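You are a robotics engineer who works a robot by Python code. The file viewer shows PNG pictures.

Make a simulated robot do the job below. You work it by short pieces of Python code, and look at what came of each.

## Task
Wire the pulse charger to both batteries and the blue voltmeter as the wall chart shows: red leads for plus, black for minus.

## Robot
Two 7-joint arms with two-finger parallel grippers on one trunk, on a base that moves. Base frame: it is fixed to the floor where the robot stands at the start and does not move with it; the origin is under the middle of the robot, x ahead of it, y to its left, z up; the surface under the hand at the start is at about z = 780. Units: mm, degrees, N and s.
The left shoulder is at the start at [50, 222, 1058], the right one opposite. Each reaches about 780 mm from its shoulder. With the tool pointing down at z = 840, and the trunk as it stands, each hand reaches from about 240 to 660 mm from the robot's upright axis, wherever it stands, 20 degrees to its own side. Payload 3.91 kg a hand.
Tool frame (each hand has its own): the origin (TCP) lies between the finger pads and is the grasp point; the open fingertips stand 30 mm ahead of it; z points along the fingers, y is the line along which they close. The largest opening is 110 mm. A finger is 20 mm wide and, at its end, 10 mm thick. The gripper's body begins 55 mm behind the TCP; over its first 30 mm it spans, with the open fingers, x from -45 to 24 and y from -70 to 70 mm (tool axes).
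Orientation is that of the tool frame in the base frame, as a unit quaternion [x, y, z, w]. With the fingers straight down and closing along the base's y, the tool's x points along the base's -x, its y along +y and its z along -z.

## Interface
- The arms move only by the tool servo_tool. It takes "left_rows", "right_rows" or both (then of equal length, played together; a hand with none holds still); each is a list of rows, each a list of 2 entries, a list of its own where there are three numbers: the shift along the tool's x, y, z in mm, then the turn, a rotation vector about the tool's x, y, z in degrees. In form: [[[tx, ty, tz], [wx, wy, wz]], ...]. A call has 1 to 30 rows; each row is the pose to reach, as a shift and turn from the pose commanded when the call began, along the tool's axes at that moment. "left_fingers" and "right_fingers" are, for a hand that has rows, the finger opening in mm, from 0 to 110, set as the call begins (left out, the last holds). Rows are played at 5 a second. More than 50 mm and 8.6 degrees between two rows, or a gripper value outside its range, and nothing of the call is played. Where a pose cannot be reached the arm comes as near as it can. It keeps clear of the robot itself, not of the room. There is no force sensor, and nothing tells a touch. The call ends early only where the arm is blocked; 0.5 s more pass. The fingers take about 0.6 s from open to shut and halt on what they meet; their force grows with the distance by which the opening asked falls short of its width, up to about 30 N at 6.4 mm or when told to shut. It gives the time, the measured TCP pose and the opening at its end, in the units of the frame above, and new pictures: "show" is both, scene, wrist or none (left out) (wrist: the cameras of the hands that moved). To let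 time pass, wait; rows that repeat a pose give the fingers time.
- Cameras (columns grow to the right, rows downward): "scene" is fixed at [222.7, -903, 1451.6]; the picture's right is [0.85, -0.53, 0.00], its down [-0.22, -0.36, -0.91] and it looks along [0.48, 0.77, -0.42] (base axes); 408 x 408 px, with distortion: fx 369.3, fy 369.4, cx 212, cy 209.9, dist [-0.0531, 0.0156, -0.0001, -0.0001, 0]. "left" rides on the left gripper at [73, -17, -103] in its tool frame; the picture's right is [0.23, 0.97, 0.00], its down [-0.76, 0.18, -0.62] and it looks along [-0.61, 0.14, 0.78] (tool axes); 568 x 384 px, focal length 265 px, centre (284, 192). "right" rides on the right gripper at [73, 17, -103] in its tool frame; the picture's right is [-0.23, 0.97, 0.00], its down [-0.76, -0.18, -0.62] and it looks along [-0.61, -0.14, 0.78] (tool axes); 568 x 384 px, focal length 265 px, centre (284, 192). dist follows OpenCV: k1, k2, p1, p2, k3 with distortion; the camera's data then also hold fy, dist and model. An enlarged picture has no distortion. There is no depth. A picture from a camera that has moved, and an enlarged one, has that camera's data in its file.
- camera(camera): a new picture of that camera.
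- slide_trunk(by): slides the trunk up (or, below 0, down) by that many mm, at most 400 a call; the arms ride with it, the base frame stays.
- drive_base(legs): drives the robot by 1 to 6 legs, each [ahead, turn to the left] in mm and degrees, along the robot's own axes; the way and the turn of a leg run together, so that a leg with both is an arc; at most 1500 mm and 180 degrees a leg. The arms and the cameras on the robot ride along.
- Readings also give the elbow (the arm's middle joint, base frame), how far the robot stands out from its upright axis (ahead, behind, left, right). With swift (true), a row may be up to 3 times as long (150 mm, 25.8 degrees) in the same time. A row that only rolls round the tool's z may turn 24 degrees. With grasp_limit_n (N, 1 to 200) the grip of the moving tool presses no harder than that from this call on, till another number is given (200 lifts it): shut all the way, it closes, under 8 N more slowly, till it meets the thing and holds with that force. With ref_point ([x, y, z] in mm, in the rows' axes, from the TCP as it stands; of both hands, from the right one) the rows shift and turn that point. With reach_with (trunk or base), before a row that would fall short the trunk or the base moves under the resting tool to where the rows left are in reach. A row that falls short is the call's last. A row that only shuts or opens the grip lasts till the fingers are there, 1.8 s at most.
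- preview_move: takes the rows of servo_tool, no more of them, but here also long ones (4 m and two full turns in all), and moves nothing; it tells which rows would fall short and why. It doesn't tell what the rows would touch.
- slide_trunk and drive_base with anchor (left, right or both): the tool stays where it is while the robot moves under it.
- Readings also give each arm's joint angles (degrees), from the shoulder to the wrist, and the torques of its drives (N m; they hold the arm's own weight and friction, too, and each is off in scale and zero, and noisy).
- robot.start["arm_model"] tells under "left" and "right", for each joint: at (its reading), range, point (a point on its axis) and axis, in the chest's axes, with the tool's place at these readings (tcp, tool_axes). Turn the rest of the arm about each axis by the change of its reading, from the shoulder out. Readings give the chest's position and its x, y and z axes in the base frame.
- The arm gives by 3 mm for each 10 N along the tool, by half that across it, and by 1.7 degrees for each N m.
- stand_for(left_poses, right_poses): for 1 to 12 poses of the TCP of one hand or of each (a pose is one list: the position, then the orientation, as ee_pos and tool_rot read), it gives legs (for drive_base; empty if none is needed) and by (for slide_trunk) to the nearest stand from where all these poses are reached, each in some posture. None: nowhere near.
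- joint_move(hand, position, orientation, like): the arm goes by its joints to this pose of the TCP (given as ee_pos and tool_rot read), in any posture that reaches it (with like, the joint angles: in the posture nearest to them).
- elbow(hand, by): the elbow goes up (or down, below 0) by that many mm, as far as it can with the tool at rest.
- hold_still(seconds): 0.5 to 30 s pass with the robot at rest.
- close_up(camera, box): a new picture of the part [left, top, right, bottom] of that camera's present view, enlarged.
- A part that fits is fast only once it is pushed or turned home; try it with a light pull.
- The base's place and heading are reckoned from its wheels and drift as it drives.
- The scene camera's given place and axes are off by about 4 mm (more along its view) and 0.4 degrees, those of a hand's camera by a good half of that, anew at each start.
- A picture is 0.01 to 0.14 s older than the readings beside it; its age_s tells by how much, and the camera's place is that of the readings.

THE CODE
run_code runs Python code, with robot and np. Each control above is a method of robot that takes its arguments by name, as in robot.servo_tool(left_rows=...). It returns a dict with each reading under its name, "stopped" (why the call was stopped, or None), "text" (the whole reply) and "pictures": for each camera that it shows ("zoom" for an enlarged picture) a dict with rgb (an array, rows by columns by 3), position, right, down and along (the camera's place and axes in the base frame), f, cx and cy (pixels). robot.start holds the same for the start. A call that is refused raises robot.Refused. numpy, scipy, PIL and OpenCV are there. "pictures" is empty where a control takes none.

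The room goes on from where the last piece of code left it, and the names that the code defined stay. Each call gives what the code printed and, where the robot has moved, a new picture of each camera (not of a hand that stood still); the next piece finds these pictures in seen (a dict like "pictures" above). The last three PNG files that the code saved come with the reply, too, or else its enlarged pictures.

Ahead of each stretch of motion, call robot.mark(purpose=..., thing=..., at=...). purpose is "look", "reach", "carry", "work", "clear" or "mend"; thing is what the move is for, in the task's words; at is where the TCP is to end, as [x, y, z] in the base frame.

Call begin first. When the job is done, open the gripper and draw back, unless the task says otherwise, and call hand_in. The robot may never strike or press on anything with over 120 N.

Request:
begin()

```text
The code runs in /workdir/runs/start0.
clock: 0.0
left_ee_pos: [396.7, 72.2, 1140.0]
left_tool_rot: [0.0, 1.0, 0.0, 0.0]
left_opening: 110.0
left_joint angles: [122.4, 21.4, -81.7, 82.8, 119.4, -112.0, 69.5]
left_joint torques: [10.64, 1.07, 4.61, -2.86, 0.03, -0.01, 0.19]
left_elbow: [288.0, 314.5, 1212.0]
right_ee_pos: [374.2, -302.3, 1074.2]
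right_tool_rot: [0.001, 1.0, 0.001, 0.001]
right_opening: 110.2
right_joint angles: [-17.7, 129.0, 35.9, 103.9, -51.1, 92.2, -146.8]
right_joint torques: [5.25, 9.25, 5.55, -2.7, 0.03, 0.06, 0.03]
right_elbow: [124.5, -443.7, 1241.2]
trunk travel left (down, up): [-300.0, 182.0]
robot x, y, heading: [-5.3, -1.5, -0.2]
stands out: [442.0, 293.0, 378.0, 521.0]
chest position: [0.2, -0.9, 1057.9]
chest axes: [[1.0, 0.0, 0.0], [0.0, 1.0, 0.0], [0.0, 0.0, 1.0]]
at 0 s; pictures: scene, right, left
```

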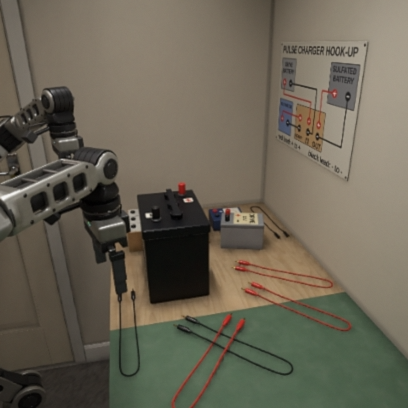

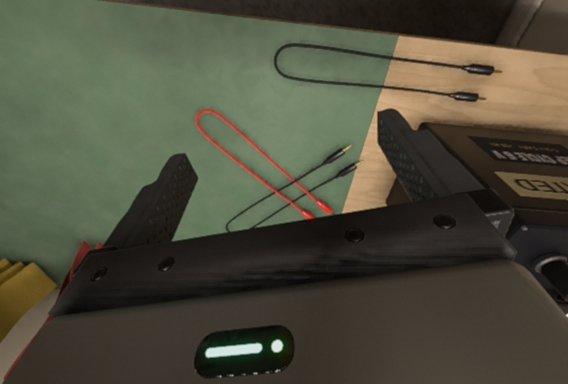

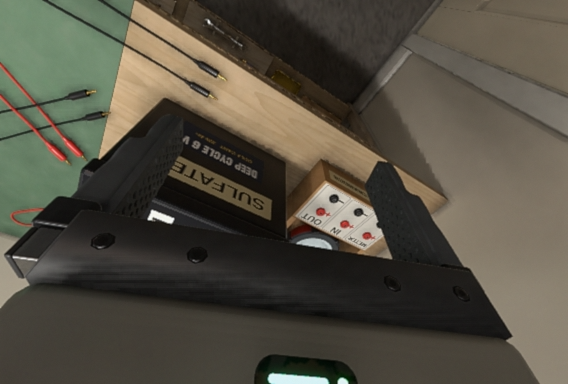

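```python
from PIL import Image
import cv2, json
print(robot.start.keys())
for k,v in robot.start['pictures'].items():
    print(k,{a:b for a,b in v.items() if a!='rgb'})
print(robot.start['arm_model'])
def zoom(cam,box,name):
    r=robot.close_up(camera=cam,box=box)
    p=r['pictures']['zoom']
    Image.fromarray(p['rgb']).save(name)
    print(name,p['rgb'].shape,{a:b for a,b in p.items() if a!='rgb'})
    return p
z1=zoom('scene',[265,30,385,190],'z1.png')
z2=zoom('scene',[110,160,300,290],'z2.png')
z3=zoom('scene',[100,240,370,408],'z3.png')
```

```text
dict_keys(['stopped', 'text', 'clock', 'left_ee_pos', 'left_tool_rot', 'left_opening', 'left_joint angles', 'left_joint torques', 'left_elbow', 'right_ee_pos', 'right_tool_rot', 'right_opening', 'right_joint angles', 'right_joint torques', 'right_elbow', 'trunk travel left (down, up)', 'robot x, y, heading', 'stands out', 'chest position', 'chest axes', 'pictures', 'arm_model'])
scene {'position': array([ 222.7, -903. , 1451.6]), 'right': array([ 0.846 , -0.5332,  0.    ]), 'down': array([-0.2241, -0.3556, -0.9074]), 'along': array([ 0.4839,  0.7676, -0.4203]), 'f': 369.3, 'cx': 212.0, 'cy': 209.9, 'fy': 369.4, 'dist': array([-0.0531,  0.0156, -0.0001, -0.0001,  0.    ]), 'model': 'radial', 'age_s': 0.054}
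right {'position': array([ 301.4, -284.3, 1176.9]), 'right': array([ 0.2294,  0.9734, -0.001 ]), 'down': array([ 0.7604, -0.1786,  0.6245]), 'along': array([ 0.6076, -0.144 , -0.781 ]), 'f': 265.4, 'cx': 284.0, 'cy': 192.0, 'age_s': 0.035}
left {'position': array([ 323.5,   56. , 1243.5]), 'right': array([-2.265e-01,  9.740e-01, -2.000e-04]), 'down': array([0.7619, 0.1773, 0.6229]), 'along': array([ 0.6068,  0.1409, -0.7823]), 'f': 265.4, 'cx': 284.0, 'cy': 192.0, 'age_s': 0.048}
{'left': {'at': [122.36, 21.44, -81.71, 82.84, 119.4, -112.02, 69.51], 'range': [[-66.0, 170.0], [-23.0, 147.0], [-147.0, 147.0], [2.0, 144.0], [-164.0, 164.0], [-115.0, 115.0], [-172.0, 172.0]], 'point': [[50.0, 157.8, 0.0], [50.0, 222.2, 0.0], [120.2, 254.9, 44.5], [288.5, 312.6, 154.6], [333.5, 242.1, 198.3], [397.1, 72.1, 271.7], [397.1, 72.1, 216.7]], 'axis': [[0.0, -1.0, 0.0], [-0.5353, 0.0, 0.8447], [-0.7862, -0.3655, -0.4983], [0.5742, -0.1342, -0.8076], [-0.3246, 0.8683, -0.375], [-0.9367, -0.3501, 0.0001], [0.0, 0.0001, 1.0]], 'slides': [False, False, False, False, False, False, False], 'tcp': [397.1, 72.0, 81.7], 'tool_axes': [[-1.0, -0.0001, 0.0], [-0.0001, 1.0, -0.0001], [0.0, -0.0001, -1.0]]}, 'right': {'at': [-17.69, 129.04, 35.93, 103.88, -51.13, 92.22, -146.84], 'range': [[-66.0, 170.0], [-23.0, 147.0], [-147.0, 147.0], [2.0, 144.0], [-164.0, 164.0], [-115.0, 115.0], [-172.0, 172.0]], 'point': [[50.0, -157.8, 0.0], [50.0, -222.2, 0.0], [67.1, -291.6, 53.6], [125.1, -446.0, 182.3], [210.4, -409.1, 198.5], [374.4, -302.3, 206.1], [374.4, -302.3, 151.1]], 'axis': [[0.0, -1.0, 0.0], [-0.9527, 0.0, 0.3038], [0.1913, -0.7767, 0.6001], [-0.368, 0.51, 0.7775], [0.8374, 0.5452, 0.0388], [-0.5456, 0.8381, -0.0009], [0.0006, -0.0007, -1.0]], 'slides': [False, False, False, False, False, False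, False], 'tcp': [374.5, -302.4, 16.1], 'tool_axes': [[-1.0, 0.0017, -0.0006], [0.0017, 1.0, -0.0007], [0.0006, -0.0007, -1.0]]}}
z1.png (408, 408, 3) {'position': array([ 222.7, -903. , 1451.6]), 'right': array([ 0.846 , -0.5332,  0.    ]), 'down': array([-0.2241, -0.3556, -0.9074]), 'along': array([ 0.4839,  0.7676, -0.4203]), 'f': 919.0, 'cx': -82.2, 'cy': 457.5, 'age_s': 0.054}
z2.png (408, 408, 3) {'position': array([ 222.7, -903. , 1451.6]), 'right': array([ 0.846 , -0.5332,  0.    ]), 'down': array([-0.2241, -0.3556, -0.9074]), 'along': array([ 0.4839,  0.7676, -0.4203]), 'f': 788.3, 'cx': 219.0, 'cy': 171.4, 'age_s': 0.054}
z3.png (408, 408, 3) {'position': array([ 222.7, -903. , 1451.6]), 'right': array([ 0.846 , -0.5332,  0.    ]), 'down': array([-0.2241, -0.3556, -0.9074]), 'along': array([ 0.4839,  0.7676, -0.4203]), 'f': 546.3, 'cx': 168.8, 'cy': 83.8, 'age_s': 0.054}
at 0 s; pictures: z1.png, z2.png, z3.png
```

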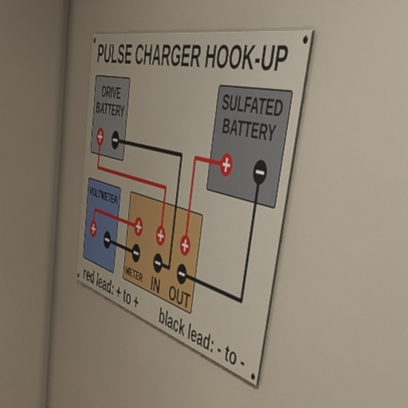

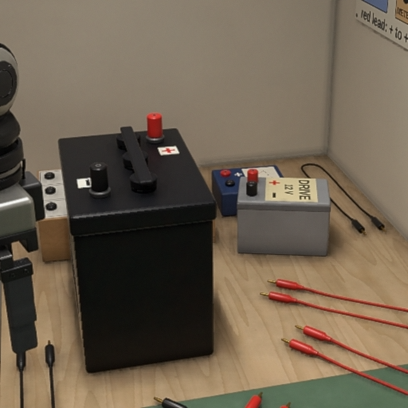

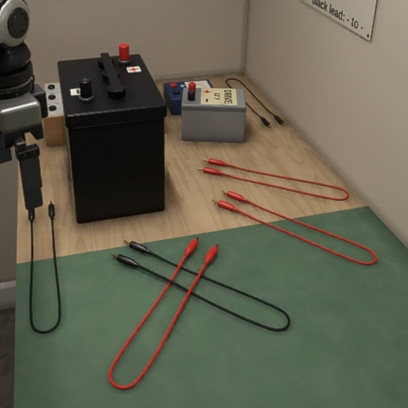

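```python
z1=zoom('scene',[272,80,342,160],'z1.png')
z2=zoom('scene',[200,190,300,260],'z2.png')
z3=zoom('left',[270,140,410,270],'z3.png')
```

```text
z1.png (408, 408, 3) {'position': array([ 222.7, -903. , 1451.6]), 'right': array([ 0.846 , -0.5332,  0.    ]), 'down': array([-0.2241, -0.3556, -0.9074]), 'along': array([ 0.4839,  0.7676, -0.4203]), 'f': 1847.8, 'cx': -276.1, 'cy': 658.0, 'age_s': 0.054}
z2.png (408, 408, 3) {'position': array([ 222.7, -903. , 1451.6]), 'right': array([ 0.846 , -0.5332,  0.    ]), 'down': array([-0.2241, -0.3556, -0.9074]), 'along': array([ 0.4839,  0.7676, -0.4203]), 'f': 1501.2, 'cx': 48.6, 'cy': 142.1, 'age_s': 0.054}
z3.png (384, 568, 3) {'position': array([ 323.5,   56. , 1243.5]), 'right': array([-2.265e-01,  9.740e-01, -2.000e-04]), 'down': array([0.7619, 0.1773, 0.6229]), 'along': array([ 0.6068,  0.1409, -0.7823]), 'f': 783.9, 'cx': 118.6, 'cy': 153.6, 'age_s': 0.048}
at 0 s; pictures: z1.png, z2.png, z3.png
```

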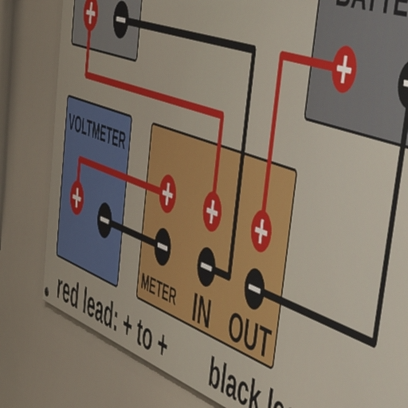

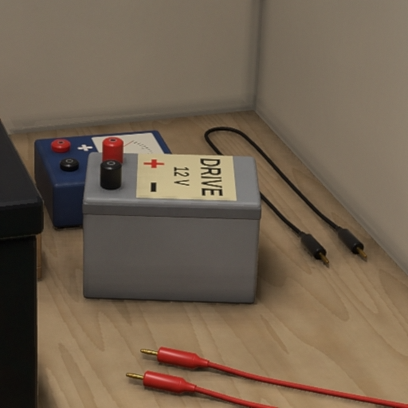

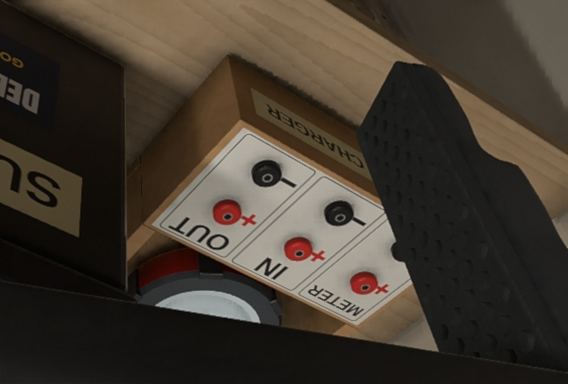

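```python
z4=zoom('left',[0,0,260,180],'z1.png')
z5=zoom('right',[430,40,520,120],'z2.png')
z6=zoom('right',[180,90,390,240],'z3.png')
```

```text
z1.png (384, 568, 3) {'position': array([ 323.5,   56. , 1243.5]), 'right': array([-2.265e-01,  9.740e-01, -2.000e-04]), 'down': array([0.7619, 0.1773, 0.6229]), 'along': array([ 0.6068,  0.1409, -0.7823]), 'f': 566.2, 'cx': 605.9, 'cy': 409.6, 'age_s': 0.048}
z2.png (384, 568, 3) {'position': array([ 301.4, -284.3, 1176.9]), 'right': array([ 0.2294,  0.9734, -0.001 ]), 'down': array([ 0.7604, -0.1786,  0.6245]), 'along': array([ 0.6076, -0.144 , -0.781 ]), 'f': 1273.9, 'cx': -632.8, 'cy': 729.6, 'age_s': 0.035}
z3.png (384, 568, 3) {'position': array([ 301.4, -284.3, 1176.9]), 'right': array([ 0.2294,  0.9734, -0.001 ]), 'down': array([ 0.7604, -0.1786,  0.6245]), 'along': array([ 0.6076, -0.144 , -0.781 ]), 'f': 679.4, 'cx': 281.4, 'cy': 261.1, 'age_s': 0.035}
at 0 s; pictures: z1.png, z2.png, z3.png
```

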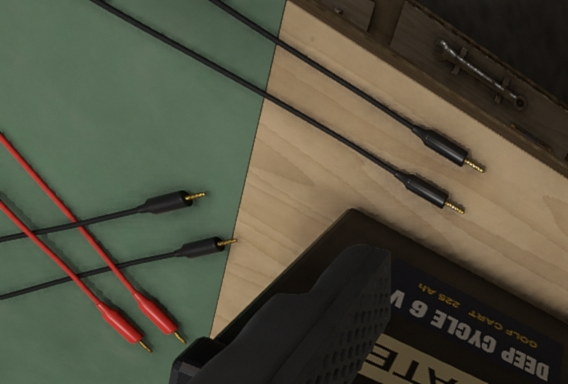

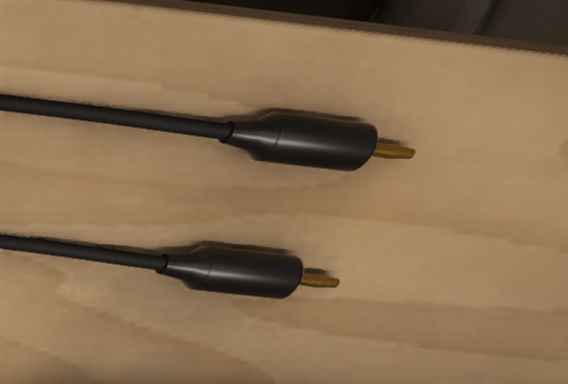

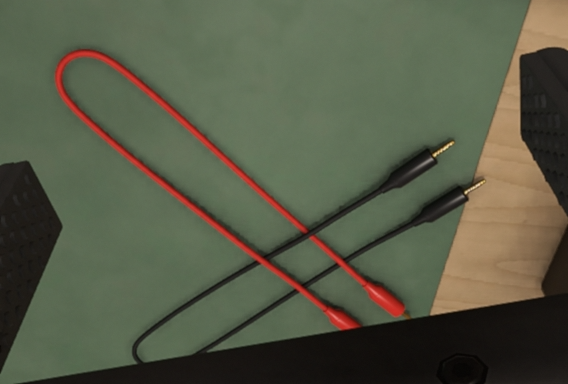

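```python
from scipy.spatial.transform import Rotation as Rot
np.set_printoptions(precision=1,suppress=True,linewidth=150)
def ray(p,u,v):
    x=(u-p['cx'])/p['f']; y=(v-p['cy'])/p.get('fy',p['f'])
    if 'dist' in p:
        x,y=cv2.undistortPoints(np.array([[[x,y]]],float),np.eye(3),np.array(p['dist'],float))[0,0]
    d=p['right']*x+p['down']*y+p['along']
    return np.array(p['position'],float),d/np.linalg.norm(d)
def onz(p,u,v,z):
    o,d=ray(p,u,v); return o+d*(z-o[2])/d[2]
def tri(*obs):
    A=np.zeros((3,3));b=np.zeros(3);rs=[]
    for p,u,v in obs:
        o,d=ray(p,u,v);M=np.eye(3)-np.outer(d,d);A+=M;b+=M@o;rs.append((o,M))
    X=np.linalg.solve(A,b)
    return X,np.array([np.linalg.norm(M@(X-o)) for o,M in rs])
def proj(p,X):
    d=np.array(X,float)-p['position'];z=d@p['along'];x=d@p['right']/z;y=d@p['down']/z
    if 'dist' in p:
        k=p['dist'];r2=x*x+y*y;s=1+k[0]*r2+k[1]*r2*r2;x*=s;y*=s
    return np.array([p['cx']+p['f']*x,p['cy']+p.get('fy',p['f'])*y])
S0=robot.start['pictures']['scene'];L0=robot.start['pictures']['left'];R0=robot.start['pictures']['right']
print('blackA tips',tri((z4,484,170),(z5,415,153)),tri((z4,464,211),(z5,339,282)))
print('blackB tips',tri((z4,205,194),(z6,453,142)),tri((z4,236,241),(z6,485,180)))
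for n,(u,v) in dict(bA1=(120,292),bA2=(133,290),bAloop=(128,376),bB1=(181,316),bB2=(175,325),bBloop=(293,370),rA1=(232,312),rA2=(244,315),rB1=(241,289),rB2=(246,282),rBloop=(351,327),rC1=(233,267),rC2=(237,261),rCloop=(332,284),bC1=(280,239),bC2=(289,237),bCloop=(252,206)).items():
    print(n,onz(S0,u,v,785))
for n,(u,v) in dict(corner=(263,203),bat1=(151,303),bat2=(209,295),dr1=(221,248),dr2=(262,249),chg=(130,251),vm=(213,231),edge=(110,330),wall=(408,350)).items():
    print(n,onz(S0,u,v,780))
za=zoom('scene',[115,195,160,260],'z1.png')
zb=zoom('scene',[135,175,205,235],'z2.png')
zc=zoom('scene',[225,250,295,305],'z3.png')
```

```text
blackA tips (array([471.3,  -7.9, 778.1]), array([0.5, 0.5])) (array([507.3, -20.8, 778.1]), array([0.5, 0.5]))
blackB tips (array([ 540.3, -224.8,  778.5]), array([0.7, 0.7])) (array([ 574.8, -206. ,  779.9]), array([1.5, 1.5]))
bA1 [460. -24. 785.]
bA2 [495.8 -35.  785. ]
bAloop [ 372.2 -320.5  785. ]
bB1 [ 562.6 -209.3  785. ]
bB2 [ 533.4 -231.4  785. ]
bBloop [ 689.8 -501.3  785. ]
rA1 [ 686.5 -268.4  785. ]
rA2 [ 706.7 -295.4  785. ]
rB1 [ 767.1 -199.5  785. ]
rB2 [ 800.4 -179.6  785. ]
rBloop [ 910.7 -481.2  785. ]
rC1 [814.  -92.1 785. ]
rC2 [845.6 -70.1 785. ]
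rCloop [1012.8 -327.6  785. ]
bC1 [1066.   -34.2  785. ]
bC2 [1104.5  -40.8  785. ]
bCloop [1160.7  255.1  785. ]
corner [1230.2  263.5  780. ]
bat1 [ 518.9 -111.6  780. ]
bat2 [ 676.1 -167.6  780. ]
dr1 [851.8  35.1 780. ]
dr2 [970.2 -47.9 780. ]
chg [570.9 187.2 780. ]
vm [896.1 157.9 780. ]
edge [ 385.9 -155.2  780. ]
wall [ 967.3 -606.4  780. ]
z1.png (408, 408, 3) {'position': array([ 222.7, -903. , 1451.6]), 'right': array([ 0.8, -0.5,  0. ]), 'down': array([-0.2, -0.4, -0.9]), 'along': array([ 0.5,  0.8, -0.4]), 'f': 2307.9, 'cx': 670.9, 'cy': 93.5, 'age_s': 0.054}
z2.png (408, 408, 3) {'position': array([ 222.7, -903. , 1451.6]), 'right': array([ 0.8, -0.5,  0. ]), 'down': array([-0.2, -0.4, -0.9]), 'along': array([ 0.5,  0.8, -0.4]), 'f': 2147.5, 'cx': 448.7, 'cy': 232.5, 'age_s': 0.054}
z3.png (408, 408, 3) {'position': array([ 222.7, -903. , 1451.6]), 'right': array([ 0.8, -0.5,  0. ]), 'down': array([-0.2, -0.4, -0.9]), 'along': array([ 0.5,  0.8, -0.4]), 'f': 2137.1, 'cx': -75.3, 'cy': -189.0, 'age_s': 0.054}
at 0 s; pictures: z1.png, z2.png, z3.png
```

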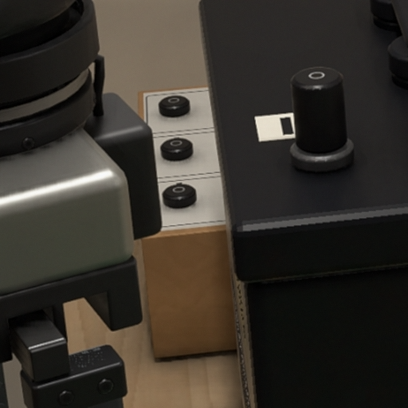

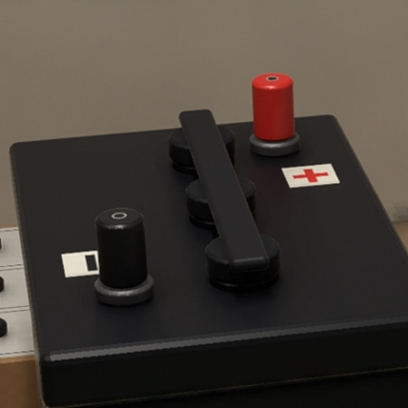

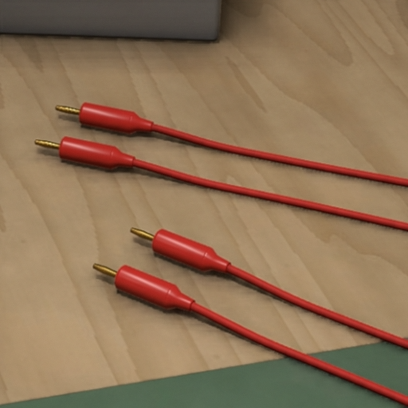

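```python
print('OUT-',tri((za,179,188),(z3,267,176)))
print('IN-',tri((za,176,143),(z3,340,216)))
print('chg corner',tri((za,141,233),(z3,243,122)))
for n,(u,v) in dict(OUTm=(267,176),INm=(340,216),OUTp=(228,215),INp=(299,253),METp=(366,286)).items():
    print(n,onz(z3,u,v,870))
print(onz(za,174,100,870))
# battery heights
def height(p,u,v,xy):
    o,d=ray(p,u,v);t=((np.array(xy[:2])-o[:2])@d[:2])/(d[:2]@d[:2]);return o+d*t
b1=onz(S0,151,303,773);b2=onz(S0,209,295,773)
print(b1,b2,height(S0,144,231,b1),height(S0,209,225,b2))
d1=onz(z2,84,297,773);d2=onz(z2,254,303,773)
print(d1,d2,height(z2,84,200,d1),height(z2,260,205,d2))
for n in ['L0','R0','S0']:
    im=Image.fromarray(eval(n)['rgb']);im.resize((im.width*2,im.height*2),Image.LANCZOS).save(n+'.png')
```

```text
OUT- (array([607.8, 218.4, 863.3]), array([5.5, 5.5]))
IN- (array([628.9, 276.5, 862.8]), array([6.3, 6.3]))
chg corner (array([575.9, 193.1, 855.5]), array([5.9, 5.9]))
OUTm [609.6 217.4 870. ]
INm [631.1 275.2 870. ]
OUTp [646.8 204.  870. ]
INp [669.3 261.8 870. ]
METp [689.7 319.8 870. ]
[636.9 309.3 870. ]
[ 522.  -103.4  773. ] [ 680.8 -159.9  773. ] [ 520.7 -102.9 1004.8] [ 681.5 -160.3 1003.1]
[857.5  45.5 773. ] [977.4 -42.2 773. ] [856.7  46.  868.7] [977.1 -41.9 869.2]
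at 0 s; pictures: L0.png, R0.png, S0.png
```

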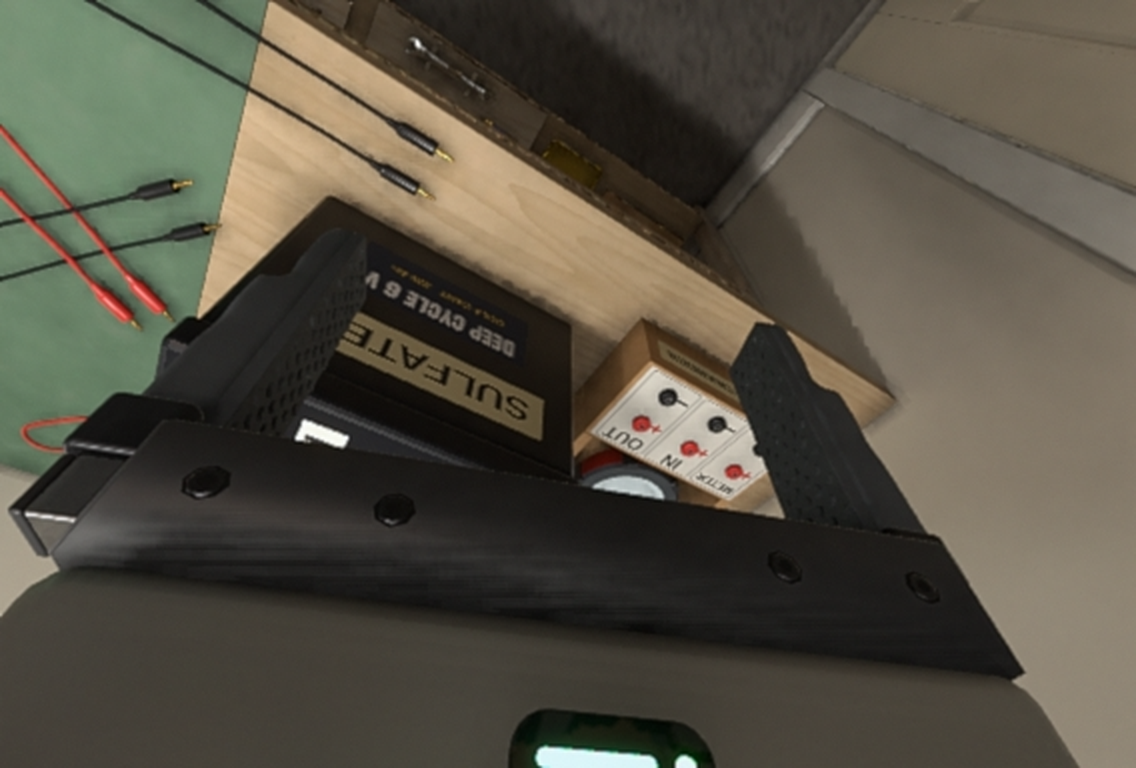

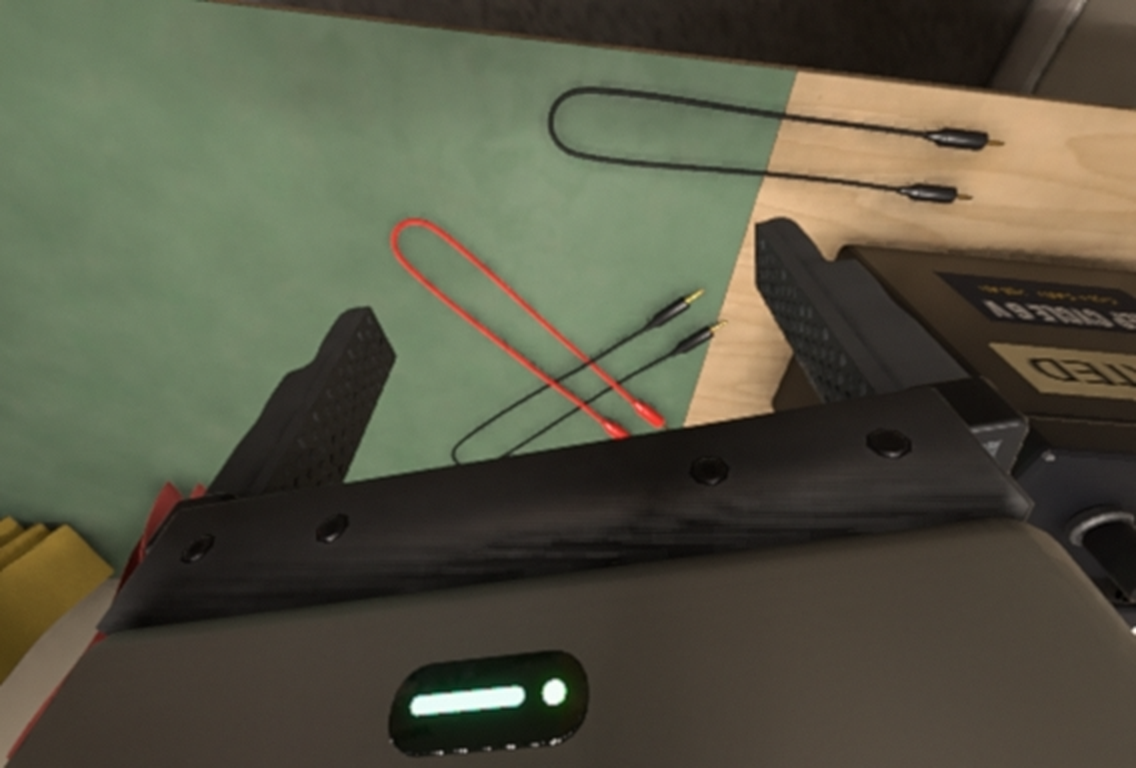

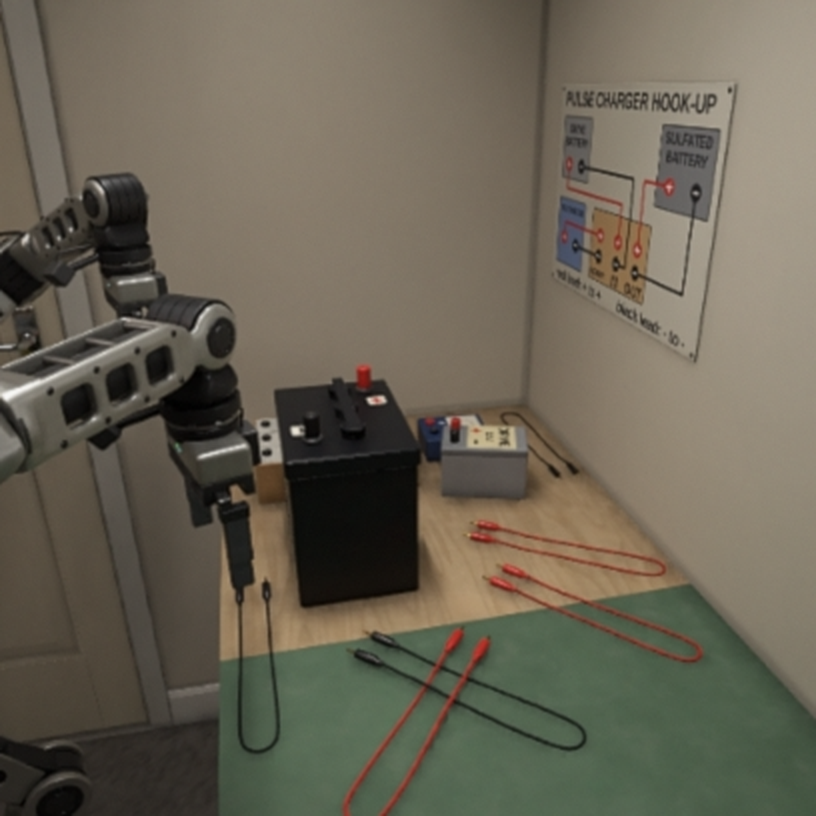

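```python
ze=zoom('left',[130,0,460,220],'z1.png')
zf=zoom('scene',[0,270,138,408],'z2.png')
zg=zoom('right',[300,0,568,120],'z3.png')
for u,v in [(136,0),(300,115),(447,199)]: print('edge L',onz(L0,u,v,773))
for u,v in [(120,2),(398,35),(567,54)]: print('edge R',onz(R0,u,v,773))
for u,v in [(411,46),(353,107)]: print('floor L',onz(L0,u,v,0))
for u,v in [(85,363),(108,360),(22,403)]: print('floor S',onz(S0,u,v,0))
```

```text
z1.png (384, 568, 3) {'position': array([ 323.5,   56. , 1243.5]), 'right': array([-0.2,  1. , -0. ]), 'down': array([0.8, 0.2, 0.6]), 'along': array([ 0.6,  0.1, -0.8]), 'f': 456.8, 'cx': 265.1, 'cy': 330.5, 'age_s': 0.048}
z2.png (408, 408, 3) {'position': array([ 222.7, -903. , 1451.6]), 'right': array([ 0.8, -0.5,  0. ]), 'down': array([-0.2, -0.4, -0.9]), 'along': array([ 0.5,  0.8, -0.4]), 'f': 1047.6, 'cx': 618.6, 'cy': -170.7, 'age_s': 0.054}
z3.png (384, 568, 3) {'position': array([ 301.4, -284.3, 1176.9]), 'right': array([ 0.2,  1. , -0. ]), 'down': array([ 0.8, -0.2,  0.6]), 'along': array([ 0.6, -0.1, -0.8]), 'f': 562.5, 'cx': -33.9, 'cy': 406.9, 'age_s': 0.035}
edge L [ 392.9 -146.5  773. ]
edge L [505.3 128.4 773. ]
edge L [623.1 512.9 773. ]
edge R [ 275.6 -487.5  773. ]
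edge R [ 391.4 -151.   773. ]
edge R [468.1  75.8 773. ]
floor L [411.1 619.1   0. ]
floor L [708.4 483.2   0. ]
floor S [393.7 552.5   0. ]
floor S [498.  511.4   0. ]
floor S [ 90.4 470.8   0. ]
at 0 s; pictures: z1.png, z2.png, z3.png
```

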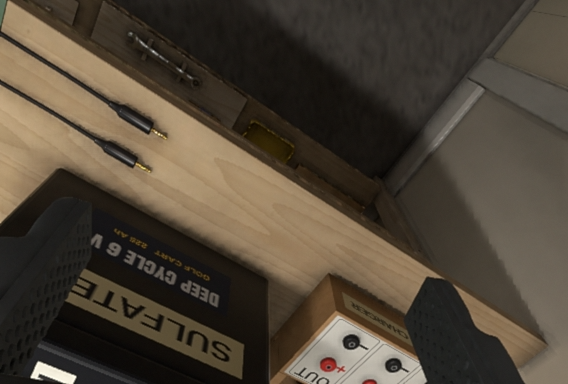

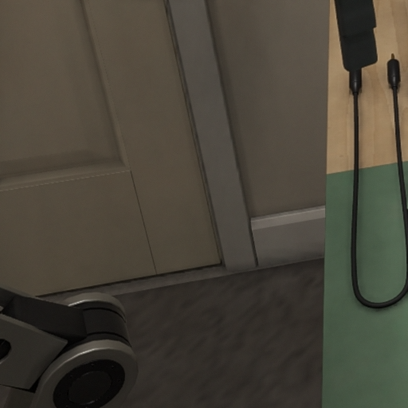

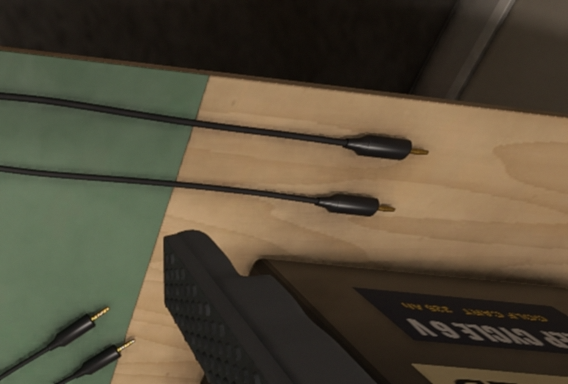

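```python
np.set_printoptions(precision=2,suppress=True,linewidth=150)
PH=np.radians(-19.1)
RT=Rot.from_euler('z',PH).as_matrix()   # table -> base
def T2B(p): return RT@np.array(p,float)
def B2T(p): return RT.T@np.array(p,float)
def graspR(az,th):
    # az: pin azimuth in table frame; th: angle of tool z below pin direction; camera (+x) on pin side
    a=np.radians(az)+PH;t=np.radians(th)
    h=np.array([np.cos(a),np.sin(a),0]);z=h*np.cos(t)+np.array([0,0,-1])*np.sin(t)
    x=h*np.sin(t)+np.array([0,0,1])*np.cos(t)
    return np.column_stack([x,np.cross(z,x),z])
def insR(az,th):
    # az: azimuth in which the fingers point; pin down
    a=np.radians(az)+PH;t=np.radians(th)
    h=np.array([np.cos(a),np.sin(a),0]);z=h*np.sin(t)+np.array([0,0,-1])*np.cos(t)
    x=-h*np.cos(t)+np.array([0,0,-1])*np.sin(t)
    return np.column_stack([x,np.cross(z,x),z])
def pose(p,R): return [float(x) for x in p]+[float(x) for x in Rot.from_matrix(R).as_quat()]
def sf(hand,ps):
    try:
        r=robot.stand_for(**{hand+'_poses':ps}); return r['text']
    except Exception as e: return 'ERR '+str(e)
print(sf('left',[pose(T2B([1024,370,800]),graspR(-90,45))]))
print(sf('left',[pose(T2B([1024,370,800]),graspR(-90,90))]))
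print(sf('left',[pose(T2B([1010,370,800]),graspR(0,40))]))
print(sf('right',[pose(T2B([1010,370,800]),graspR(0,40))]))
print(sf('right',[pose(T2B([850,200,800]),graspR(140,45))]))
print(sf('right',[pose(T2B([850,200,800]),graspR(140,90))]))
print(sf('left',[pose(T2B([800,500,890]),insR(0,45))]))
```

```text
legs: None
by: None
legs: None
by: None
legs: [[0.0, 18.4], [237.2, 0.0], [0.0, -78.4]]
by: -100.0
legs: [[0.0, 33.7], [270.4, 0.0], [0.0, 26.3]]
by: -100.0
legs: [[0.0, 18.4], [237.2, 0.0], [0.0, 41.6]]
by: -100.0
legs: [[0.0, 18.4], [237.2, 0.0], [0.0, 41.6]]
by: 0.0
legs: [[0.0, 18.4], [237.2, 0.0], [0.0, -33.4]]
by: 0.0
at 0 s; pictures: scene
```

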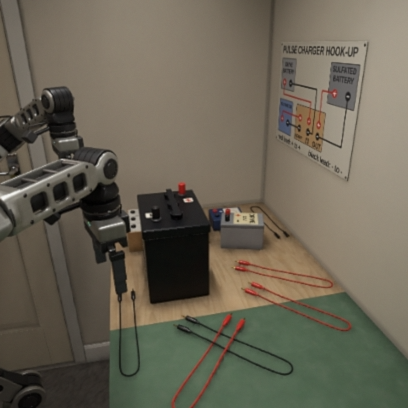

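```python
def stand(hand,ps,ps2=None):
    kw={hand+'_poses':ps}
    r=robot.stand_for(**kw)
    if r['legs'] is None: return None
    x,y,h=r.get('robot x, y, heading',[-5.3,-1.5,-0.2])
    for d,t in r['legs']:
        x+=d*np.cos(np.radians(h+t/2));y+=d*np.sin(np.radians(h+t/2));h+=t
    p=B2T([x,y,0]);return (round(p[0]),round(p[1]),round(h+19.1),r['by'])
import time
t0=time.time()
for hand in ['left','right']:
  for b in [-300,0,300,550]:
    print(hand,b,[(a,stand(hand,[pose(T2B([a,b,800]),graspR(0,90))])) for a in [700,800,900,950,1000]])
print(time.time()-t0)
```

```text
left -300 [(700, (139, -192, -41, 0.0)), (800, (139, -192, -71, 0.0)), (900, (163, -263, -71, 0.0)), (950, None), (1000, None)]
left 0 [(700, (139, -192, -11, 0.0)), (800, (162, -26, -41, 0.0)), (900, (162, -26, -71, 0.0)), (950, None), (1000, None)]
left 300 [(700, (162, -26, -11, 0.0)), (800, (184, 141, -41, 0.0)), (900, (184, 141, -71, 0.0)), (950, (184, 141, -71, 0.0)), (1000, None)]
left 550 [(700, (184, 141, -11, 0.0)), (800, (160, 212, -41, 0.0)), (900, None), (950, None), (1000, None)]
right -300 [(700, (137, 45, 19, 0.0)), (800, (162, -26, 49, 0.0)), (900, (163, -263, 79, 0.0)), (950, (163, -263, 79, -100.0)), (1000, None)]
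right 0 [(700, (137, 45, 19, 0.0)), (800, (184, 141, 34, 0.0)), (900, (184, 141, 49, 0.0)), (950, (162, -26, 79, -100.0)), (1000, None)]
right 300 [(700, (184, 141, 34, 0.0)), (800, (160, 212, 49, 0.0)), (900, (184, 141, 79, 0.0)), (950, (184, 141, 79, -100.0)), (1000, None)]
right 550 [(700, (160, 212, 79, 0.0)), (800, (111, 353, 79, 0.0)), (900, None), (950, None), (1000, None)]
17.074883222579956
at 0 s; pictures: scene
```

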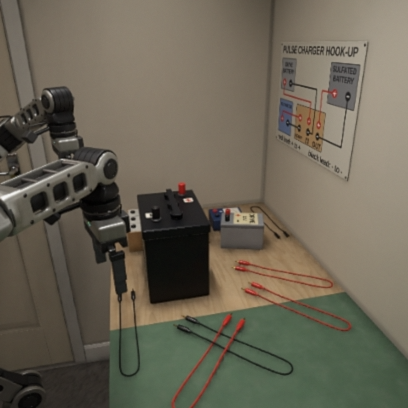

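```python
zv=zoom('scene',[203,195,271,263],'z1.png')
zw=zoom('scene',[240,190,308,258],'z2.png')
zx=zoom('scene',[165,295,255,345],'z3.png')
def tb(p,u,v,z): return np.round(B2T(onz(p,u,v,z)))
print('BC',[tb(z2,u,v,780) for u,v in [(329,266),(303,236),(260,185),(225,155),(206,135),(220,128),(245,138),(300,195),(340,232),(366,260)]])
print('drive top',[tb(z2,u,v,871) for u,v in [(84,200),(260,205),(252,157),(89,153)]])
print('drive posts',tb(z2,111,186,871),tb(z2,113,163,871))
print('vm bottom',tb(z2,55,228,775))
v0=onz(z2,55,228,775);print(height(z2,54,187,v0))
print('vm top',[tb(z2,u,v,822) for u,v in [(54,187),(35,140),(160,131),(61,146),(70,165)]])
print('big top',[tb(zb,u,v,1005) for u,v in [(10,145),(335,117),(45,355),(124,292),(275,148),(243,265),(200,145)]])
print('wall corner',tb(z2,257,108,775),tb(z2,408,250,775),tb(z2,10,133,775))
```

```text
z1.png (408, 408, 3) {'position': array([ 222.7, -903. , 1451.6]), 'right': array([ 0.85, -0.53,  0.  ]), 'down': array([-0.22, -0.36, -0.91]), 'along': array([ 0.48,  0.77, -0.42]), 'f': 2212.3, 'cx': 53.7, 'cy': 89.1, 'age_s': 0.054}
z2.png (408, 408, 3) {'position': array([ 222.7, -903. , 1451.6]), 'right': array([ 0.85, -0.53,  0.  ]), 'down': array([-0.22, -0.36, -0.91]), 'along': array([ 0.48,  0.77, -0.42]), 'f': 2201.2, 'cx': -166.9, 'cy': 119.3, 'age_s': 0.054}
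z3.png (408, 408, 3) {'position': array([ 222.7, -903. , 1451.6]), 'right': array([ 0.85, -0.53,  0.  ]), 'down': array([-0.22, -0.36, -0.91]), 'along': array([ 0.48,  0.77, -0.42]), 'f': 1659.7, 'cx': 212.9, 'cy': -293.7, 'age_s': 0.054}
BC [array([1021.,  315.,  780.]), array([1020.,  373.,  780.]), array([1018.,  484.,  780.]), array([1007.,  559.,  780.]), array([1004.,  611.,  780.]), array([1025.,  625.,  780.]), array([1042.,  594.,  780.]), array([1049.,  454.,  780.]), array([1057.,  373.,  780.]), array([1059.,  317.,  780.])]
drive top [array([793., 320., 871.]), array([936., 277., 871.]), array([962., 368., 871.]), array([821., 409., 871.])]
drive posts [823. 340. 871.] [837. 384. 871.]
vm bottom [799. 451. 775.]
[901.96 164.96 818.73]
vm top [array([797., 445., 822.]), array([803., 551., 822.]), array([931., 544., 822.]), array([825., 532., 822.]), array([823., 487., 822.])]
big top [array([ 519.,  323., 1005.]), array([ 698.,  323., 1005.]), array([ 523.,   74., 1005.]), array([ 562.,  129., 1005.]), array([ 658.,  286., 1005.]), array([ 621.,  145., 1005.]), array([ 619.,  299., 1005.])]
wall corner [1087.  678.  775.] [1108.  334.  775.] [802. 675. 775.]
at 0 s; pictures: z1.png, z2.png, z3.png
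```

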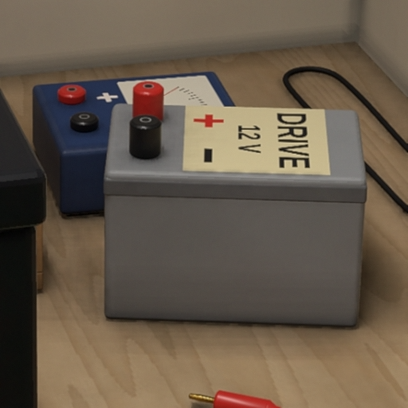

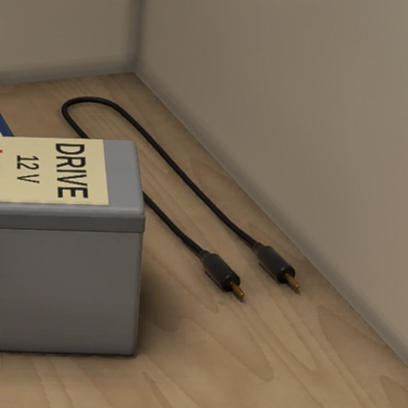

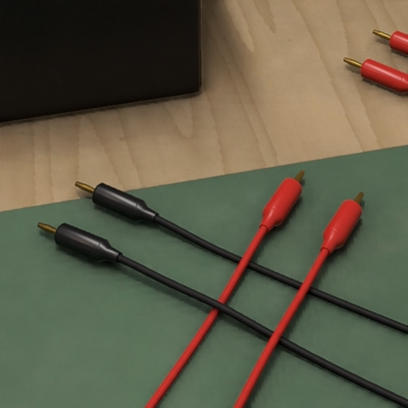

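```python
AM=robot.start['arm_model']
def rotm(ax,deg):
    t=np.radians(deg);c=np.cos(t);s=np.sin(t);x,y,z=ax;C=1-c
    return np.array([[c+x*x*C,x*y*C-z*s,x*z*C+y*s],[y*x*C+z*s,c+y*y*C,y*z*C-x*s],[z*x*C-y*s,z*y*C+x*s,c+z*z*C]])
def unit(v): v=np.array(v,float);return v/np.linalg.norm(v)
def cr(a,b): return np.array([a[1]*b[2]-a[2]*b[1],a[2]*b[0]-a[0]*b[2],a[0]*b[1]-a[1]*b[0]])
def sub1(w,p,q):
    p=p-w*(w@p);q=q-w*(w@q);return np.degrees(np.arctan2(w@cr(p,q),p@q))
def dec3(w1,w2,w3,R):
    p=w3;q=R@w3;c=w1@w2
    al=(c*(w2@p)-w1@q)/(c*c-1);be=(c*(w1@q)-w2@p)/(c*c-1);n=cr(w1,w2)
    g2=(1-al*al-be*be-2*al*be*c)/(n@n)
    if g2<0: g2=0
    out=[]
    for g in (np.sqrt(g2),-np.sqrt(g2)):
        z=al*w1+be*w2+g*n
        t2=sub1(w2,p,z);t1=sub1(w1,z,q)
        R3=rotm(w2,-t2)@rotm(w1,-t1)@R
        out.append((t1,t2,sub1(w3,w2,R3@w2)))
    return out
class Arm:
    def __init__(s,m):
        s.at=np.array(m['at']);s.rng=np.array(m['range']);s.pt=np.array(m['point']);s.ax=np.array([unit(a) for a in m['axis']])
        s.tcp=np.array(m['tcp']);s.R0=Rot.from_matrix(np.array(m['tool_axes']).T).as_matrix()
        s.S=s.pt[1];s.E=s.pt[3];s.W=s.pt[5]
        s.q4=np.linspace(2,144,285);s.w4=np.array([s.E+rotm(s.ax[3],q-s.at[3])@(s.W-s.E)-s.S for q in s.q4]);s.d4=np.linalg.norm(s.w4,axis=1)
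        s.i0=int(np.argmax(s.d4))
    def fk(s,q):
        R=np.eye(3);t=np.zeros(3);P=[]
        for i in range(7):
            P.append(R@s.pt[i]+t)
            Ri=rotm(s.ax[i],q[i]-s.at[i]);t=t+R@(s.pt[i]-Ri@s.pt[i]);R=R@Ri
        return R@s.tcp+t,R@s.R0,np.array(P)
    def ik(s,p,R,psis):
        W=p-190*R[:,2];v=W-s.S;d=np.linalg.norm(v)
        if d>s.d4[s.i0] or d<s.d4[-1]: return []
        q4=np.interp(-d,-s.d4[s.i0:],s.q4[s.i0:]);R4=rotm(s.ax[3],q4-s.at[3])
        w=unit(s.E+R4@(s.W-s.E)-s.S);e=s.E-s.S;e=unit(e-w*(w@e));F0=np.column_stack([w,e,cr(w,e)])
        u=v/d;up=unit(np.array([0,0,1.])-u*u[2]);sd=cr(up,u)  # sd: to the left of the arm
        out=[]
        for ps in psis:
            ee=up*np.cos(np.radians(ps))+sd*np.sin(np.radians(ps));Rs=np.column_stack([u,ee,cr(u,ee)])@F0.T
            Rw=(Rs@R4).T@R@s.R0.T
            B=None
            for a in dec3(s.ax[0],s.ax[1],s.ax[2],Rs):
                qa=(s.at[:3]+a+180)%360-180
                if (qa<s.rng[:3,0]).any() or (qa>s.rng[:3,1]).any(): continue
                if B is None: B=dec3(s.ax[4],s.ax[5],s.ax[6],Rw)
                for b in B:
                    qb=(s.at[4:]+b+180)%360-180
                    q=np.r_[qa,q4,qb];m=min((q-s.rng[:,0]).min(),(s.rng[:,1]-q).min())
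                    if m>=0: out.append((ps,q,m,s.S+Rs@(s.E-s.S),W))
        return out
ARM={h:Arm(AM[h]) for h in ('left','right')}
for h in ARM:
    A=ARM[h];p,R,P=A.fk(A.at);print(h,p,A.d4.max(),A.q4[A.i0],A.d4[-1])
    for ps,q,m,E,W in A.ik(p,R,range(-180,180,15)): print(ps,np.round(q),round(m),np.round(E))
r=robot.preview_move(right_rows=[[[0,0,50],[0,0,0]],[[-300,0,100],[0,-40,0]]]);print(r)
```

```text
left [397.1  72.   81.7] 586.951655009898 8.0 219.22293297609914
15 [ 163.    3. -146.   83.  -12.   85. -147.] 1 [154. 228. 279.]
30 [ 156.   11. -134.   83.  156.  -88.   43.] 8 [181. 263. 265.]
30 [ 156.   11. -134.   83.  -24.   88. -137.] 13 [181. 263. 265.]
45 [ 148.   17. -120.   83.  145.  -93.   52.] 19 [211. 290. 242.]
45 [ 148.   17. -120.   83.  -35.   93. -128.] 22 [211. 290. 242.]
60 [ 139.   20. -106.   83.  135.  -99.   60.] 16 [242. 308. 212.]
60 [ 139.   20. -106.   83.  -45.   99. -120.] 16 [242. 308. 212.]
75 [ 129.   22.  -91.   83.  125. -107.   66.] 8 [272. 314. 177.]
75 [ 129.   22.  -91.   83.  -55.  107. -114.] 8 [272. 314. 177.]
right [ 374.5 -302.4   16.1] 586.9932064042382 8.0 219.1913041602021
-90 [ 135.   62. -105.  104.  116. -108.   44.] 7 [ 166. -475.  107.]
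-90 [ 135.   62. -105.  104.  -64.  108. -136.] 7 [ 166. -475.  107.]
-90 [ -45.  118.   75.  104.  116. -108.   44.] 7 [ 166. -475.  107.]
-90 [ -45.  118.   75.  104.  -64.  108. -136.] 7 [ 166. -475.  107.]
-75 [ 154.   56. -132.  104.  124.  -98.   37.] 15 [ 139. -461.  155.]
-75 [ 154.   56. -132.  104.  -56.   98. -143.] 15 [ 139. -461.  155.]
-75 [-26. 124.  48. 104. 124. -98.  37.] 17 [ 139. -461.  155.]
-75 [ -26.  124.   48.  104.  -56.   98. -143.] 17 [ 139. -461.  155.]
-60 [-14. 133.  29. 104. 132. -89.  30.] 14 [ 117. -433.  200.]
-60 [ -14.  133.   29.  104.  -48.   89. -150.] 14 [ 117. -433.  200.]
-45 [ -8. 144.  16. 104. 142. -80.  21.] 3 [ 102. -394.  238.]
-45 [  -8.  144.   16.  104.  -38.   80. -159.] 3 [ 102. -394.  238.]
30 [ 163.  -19.  146.  104. -154.  -74.  -38.] 1 [ 148. -134.  268.]
30 [163. -19. 146. 104.  26.  74. 142.] 1 [ 148. -134.  268.]
{'stopped': None, 'text': 'every row is in reach', 'every row is in reach': '', 'pictures': {}}
at 0 s; pictures: scene
```

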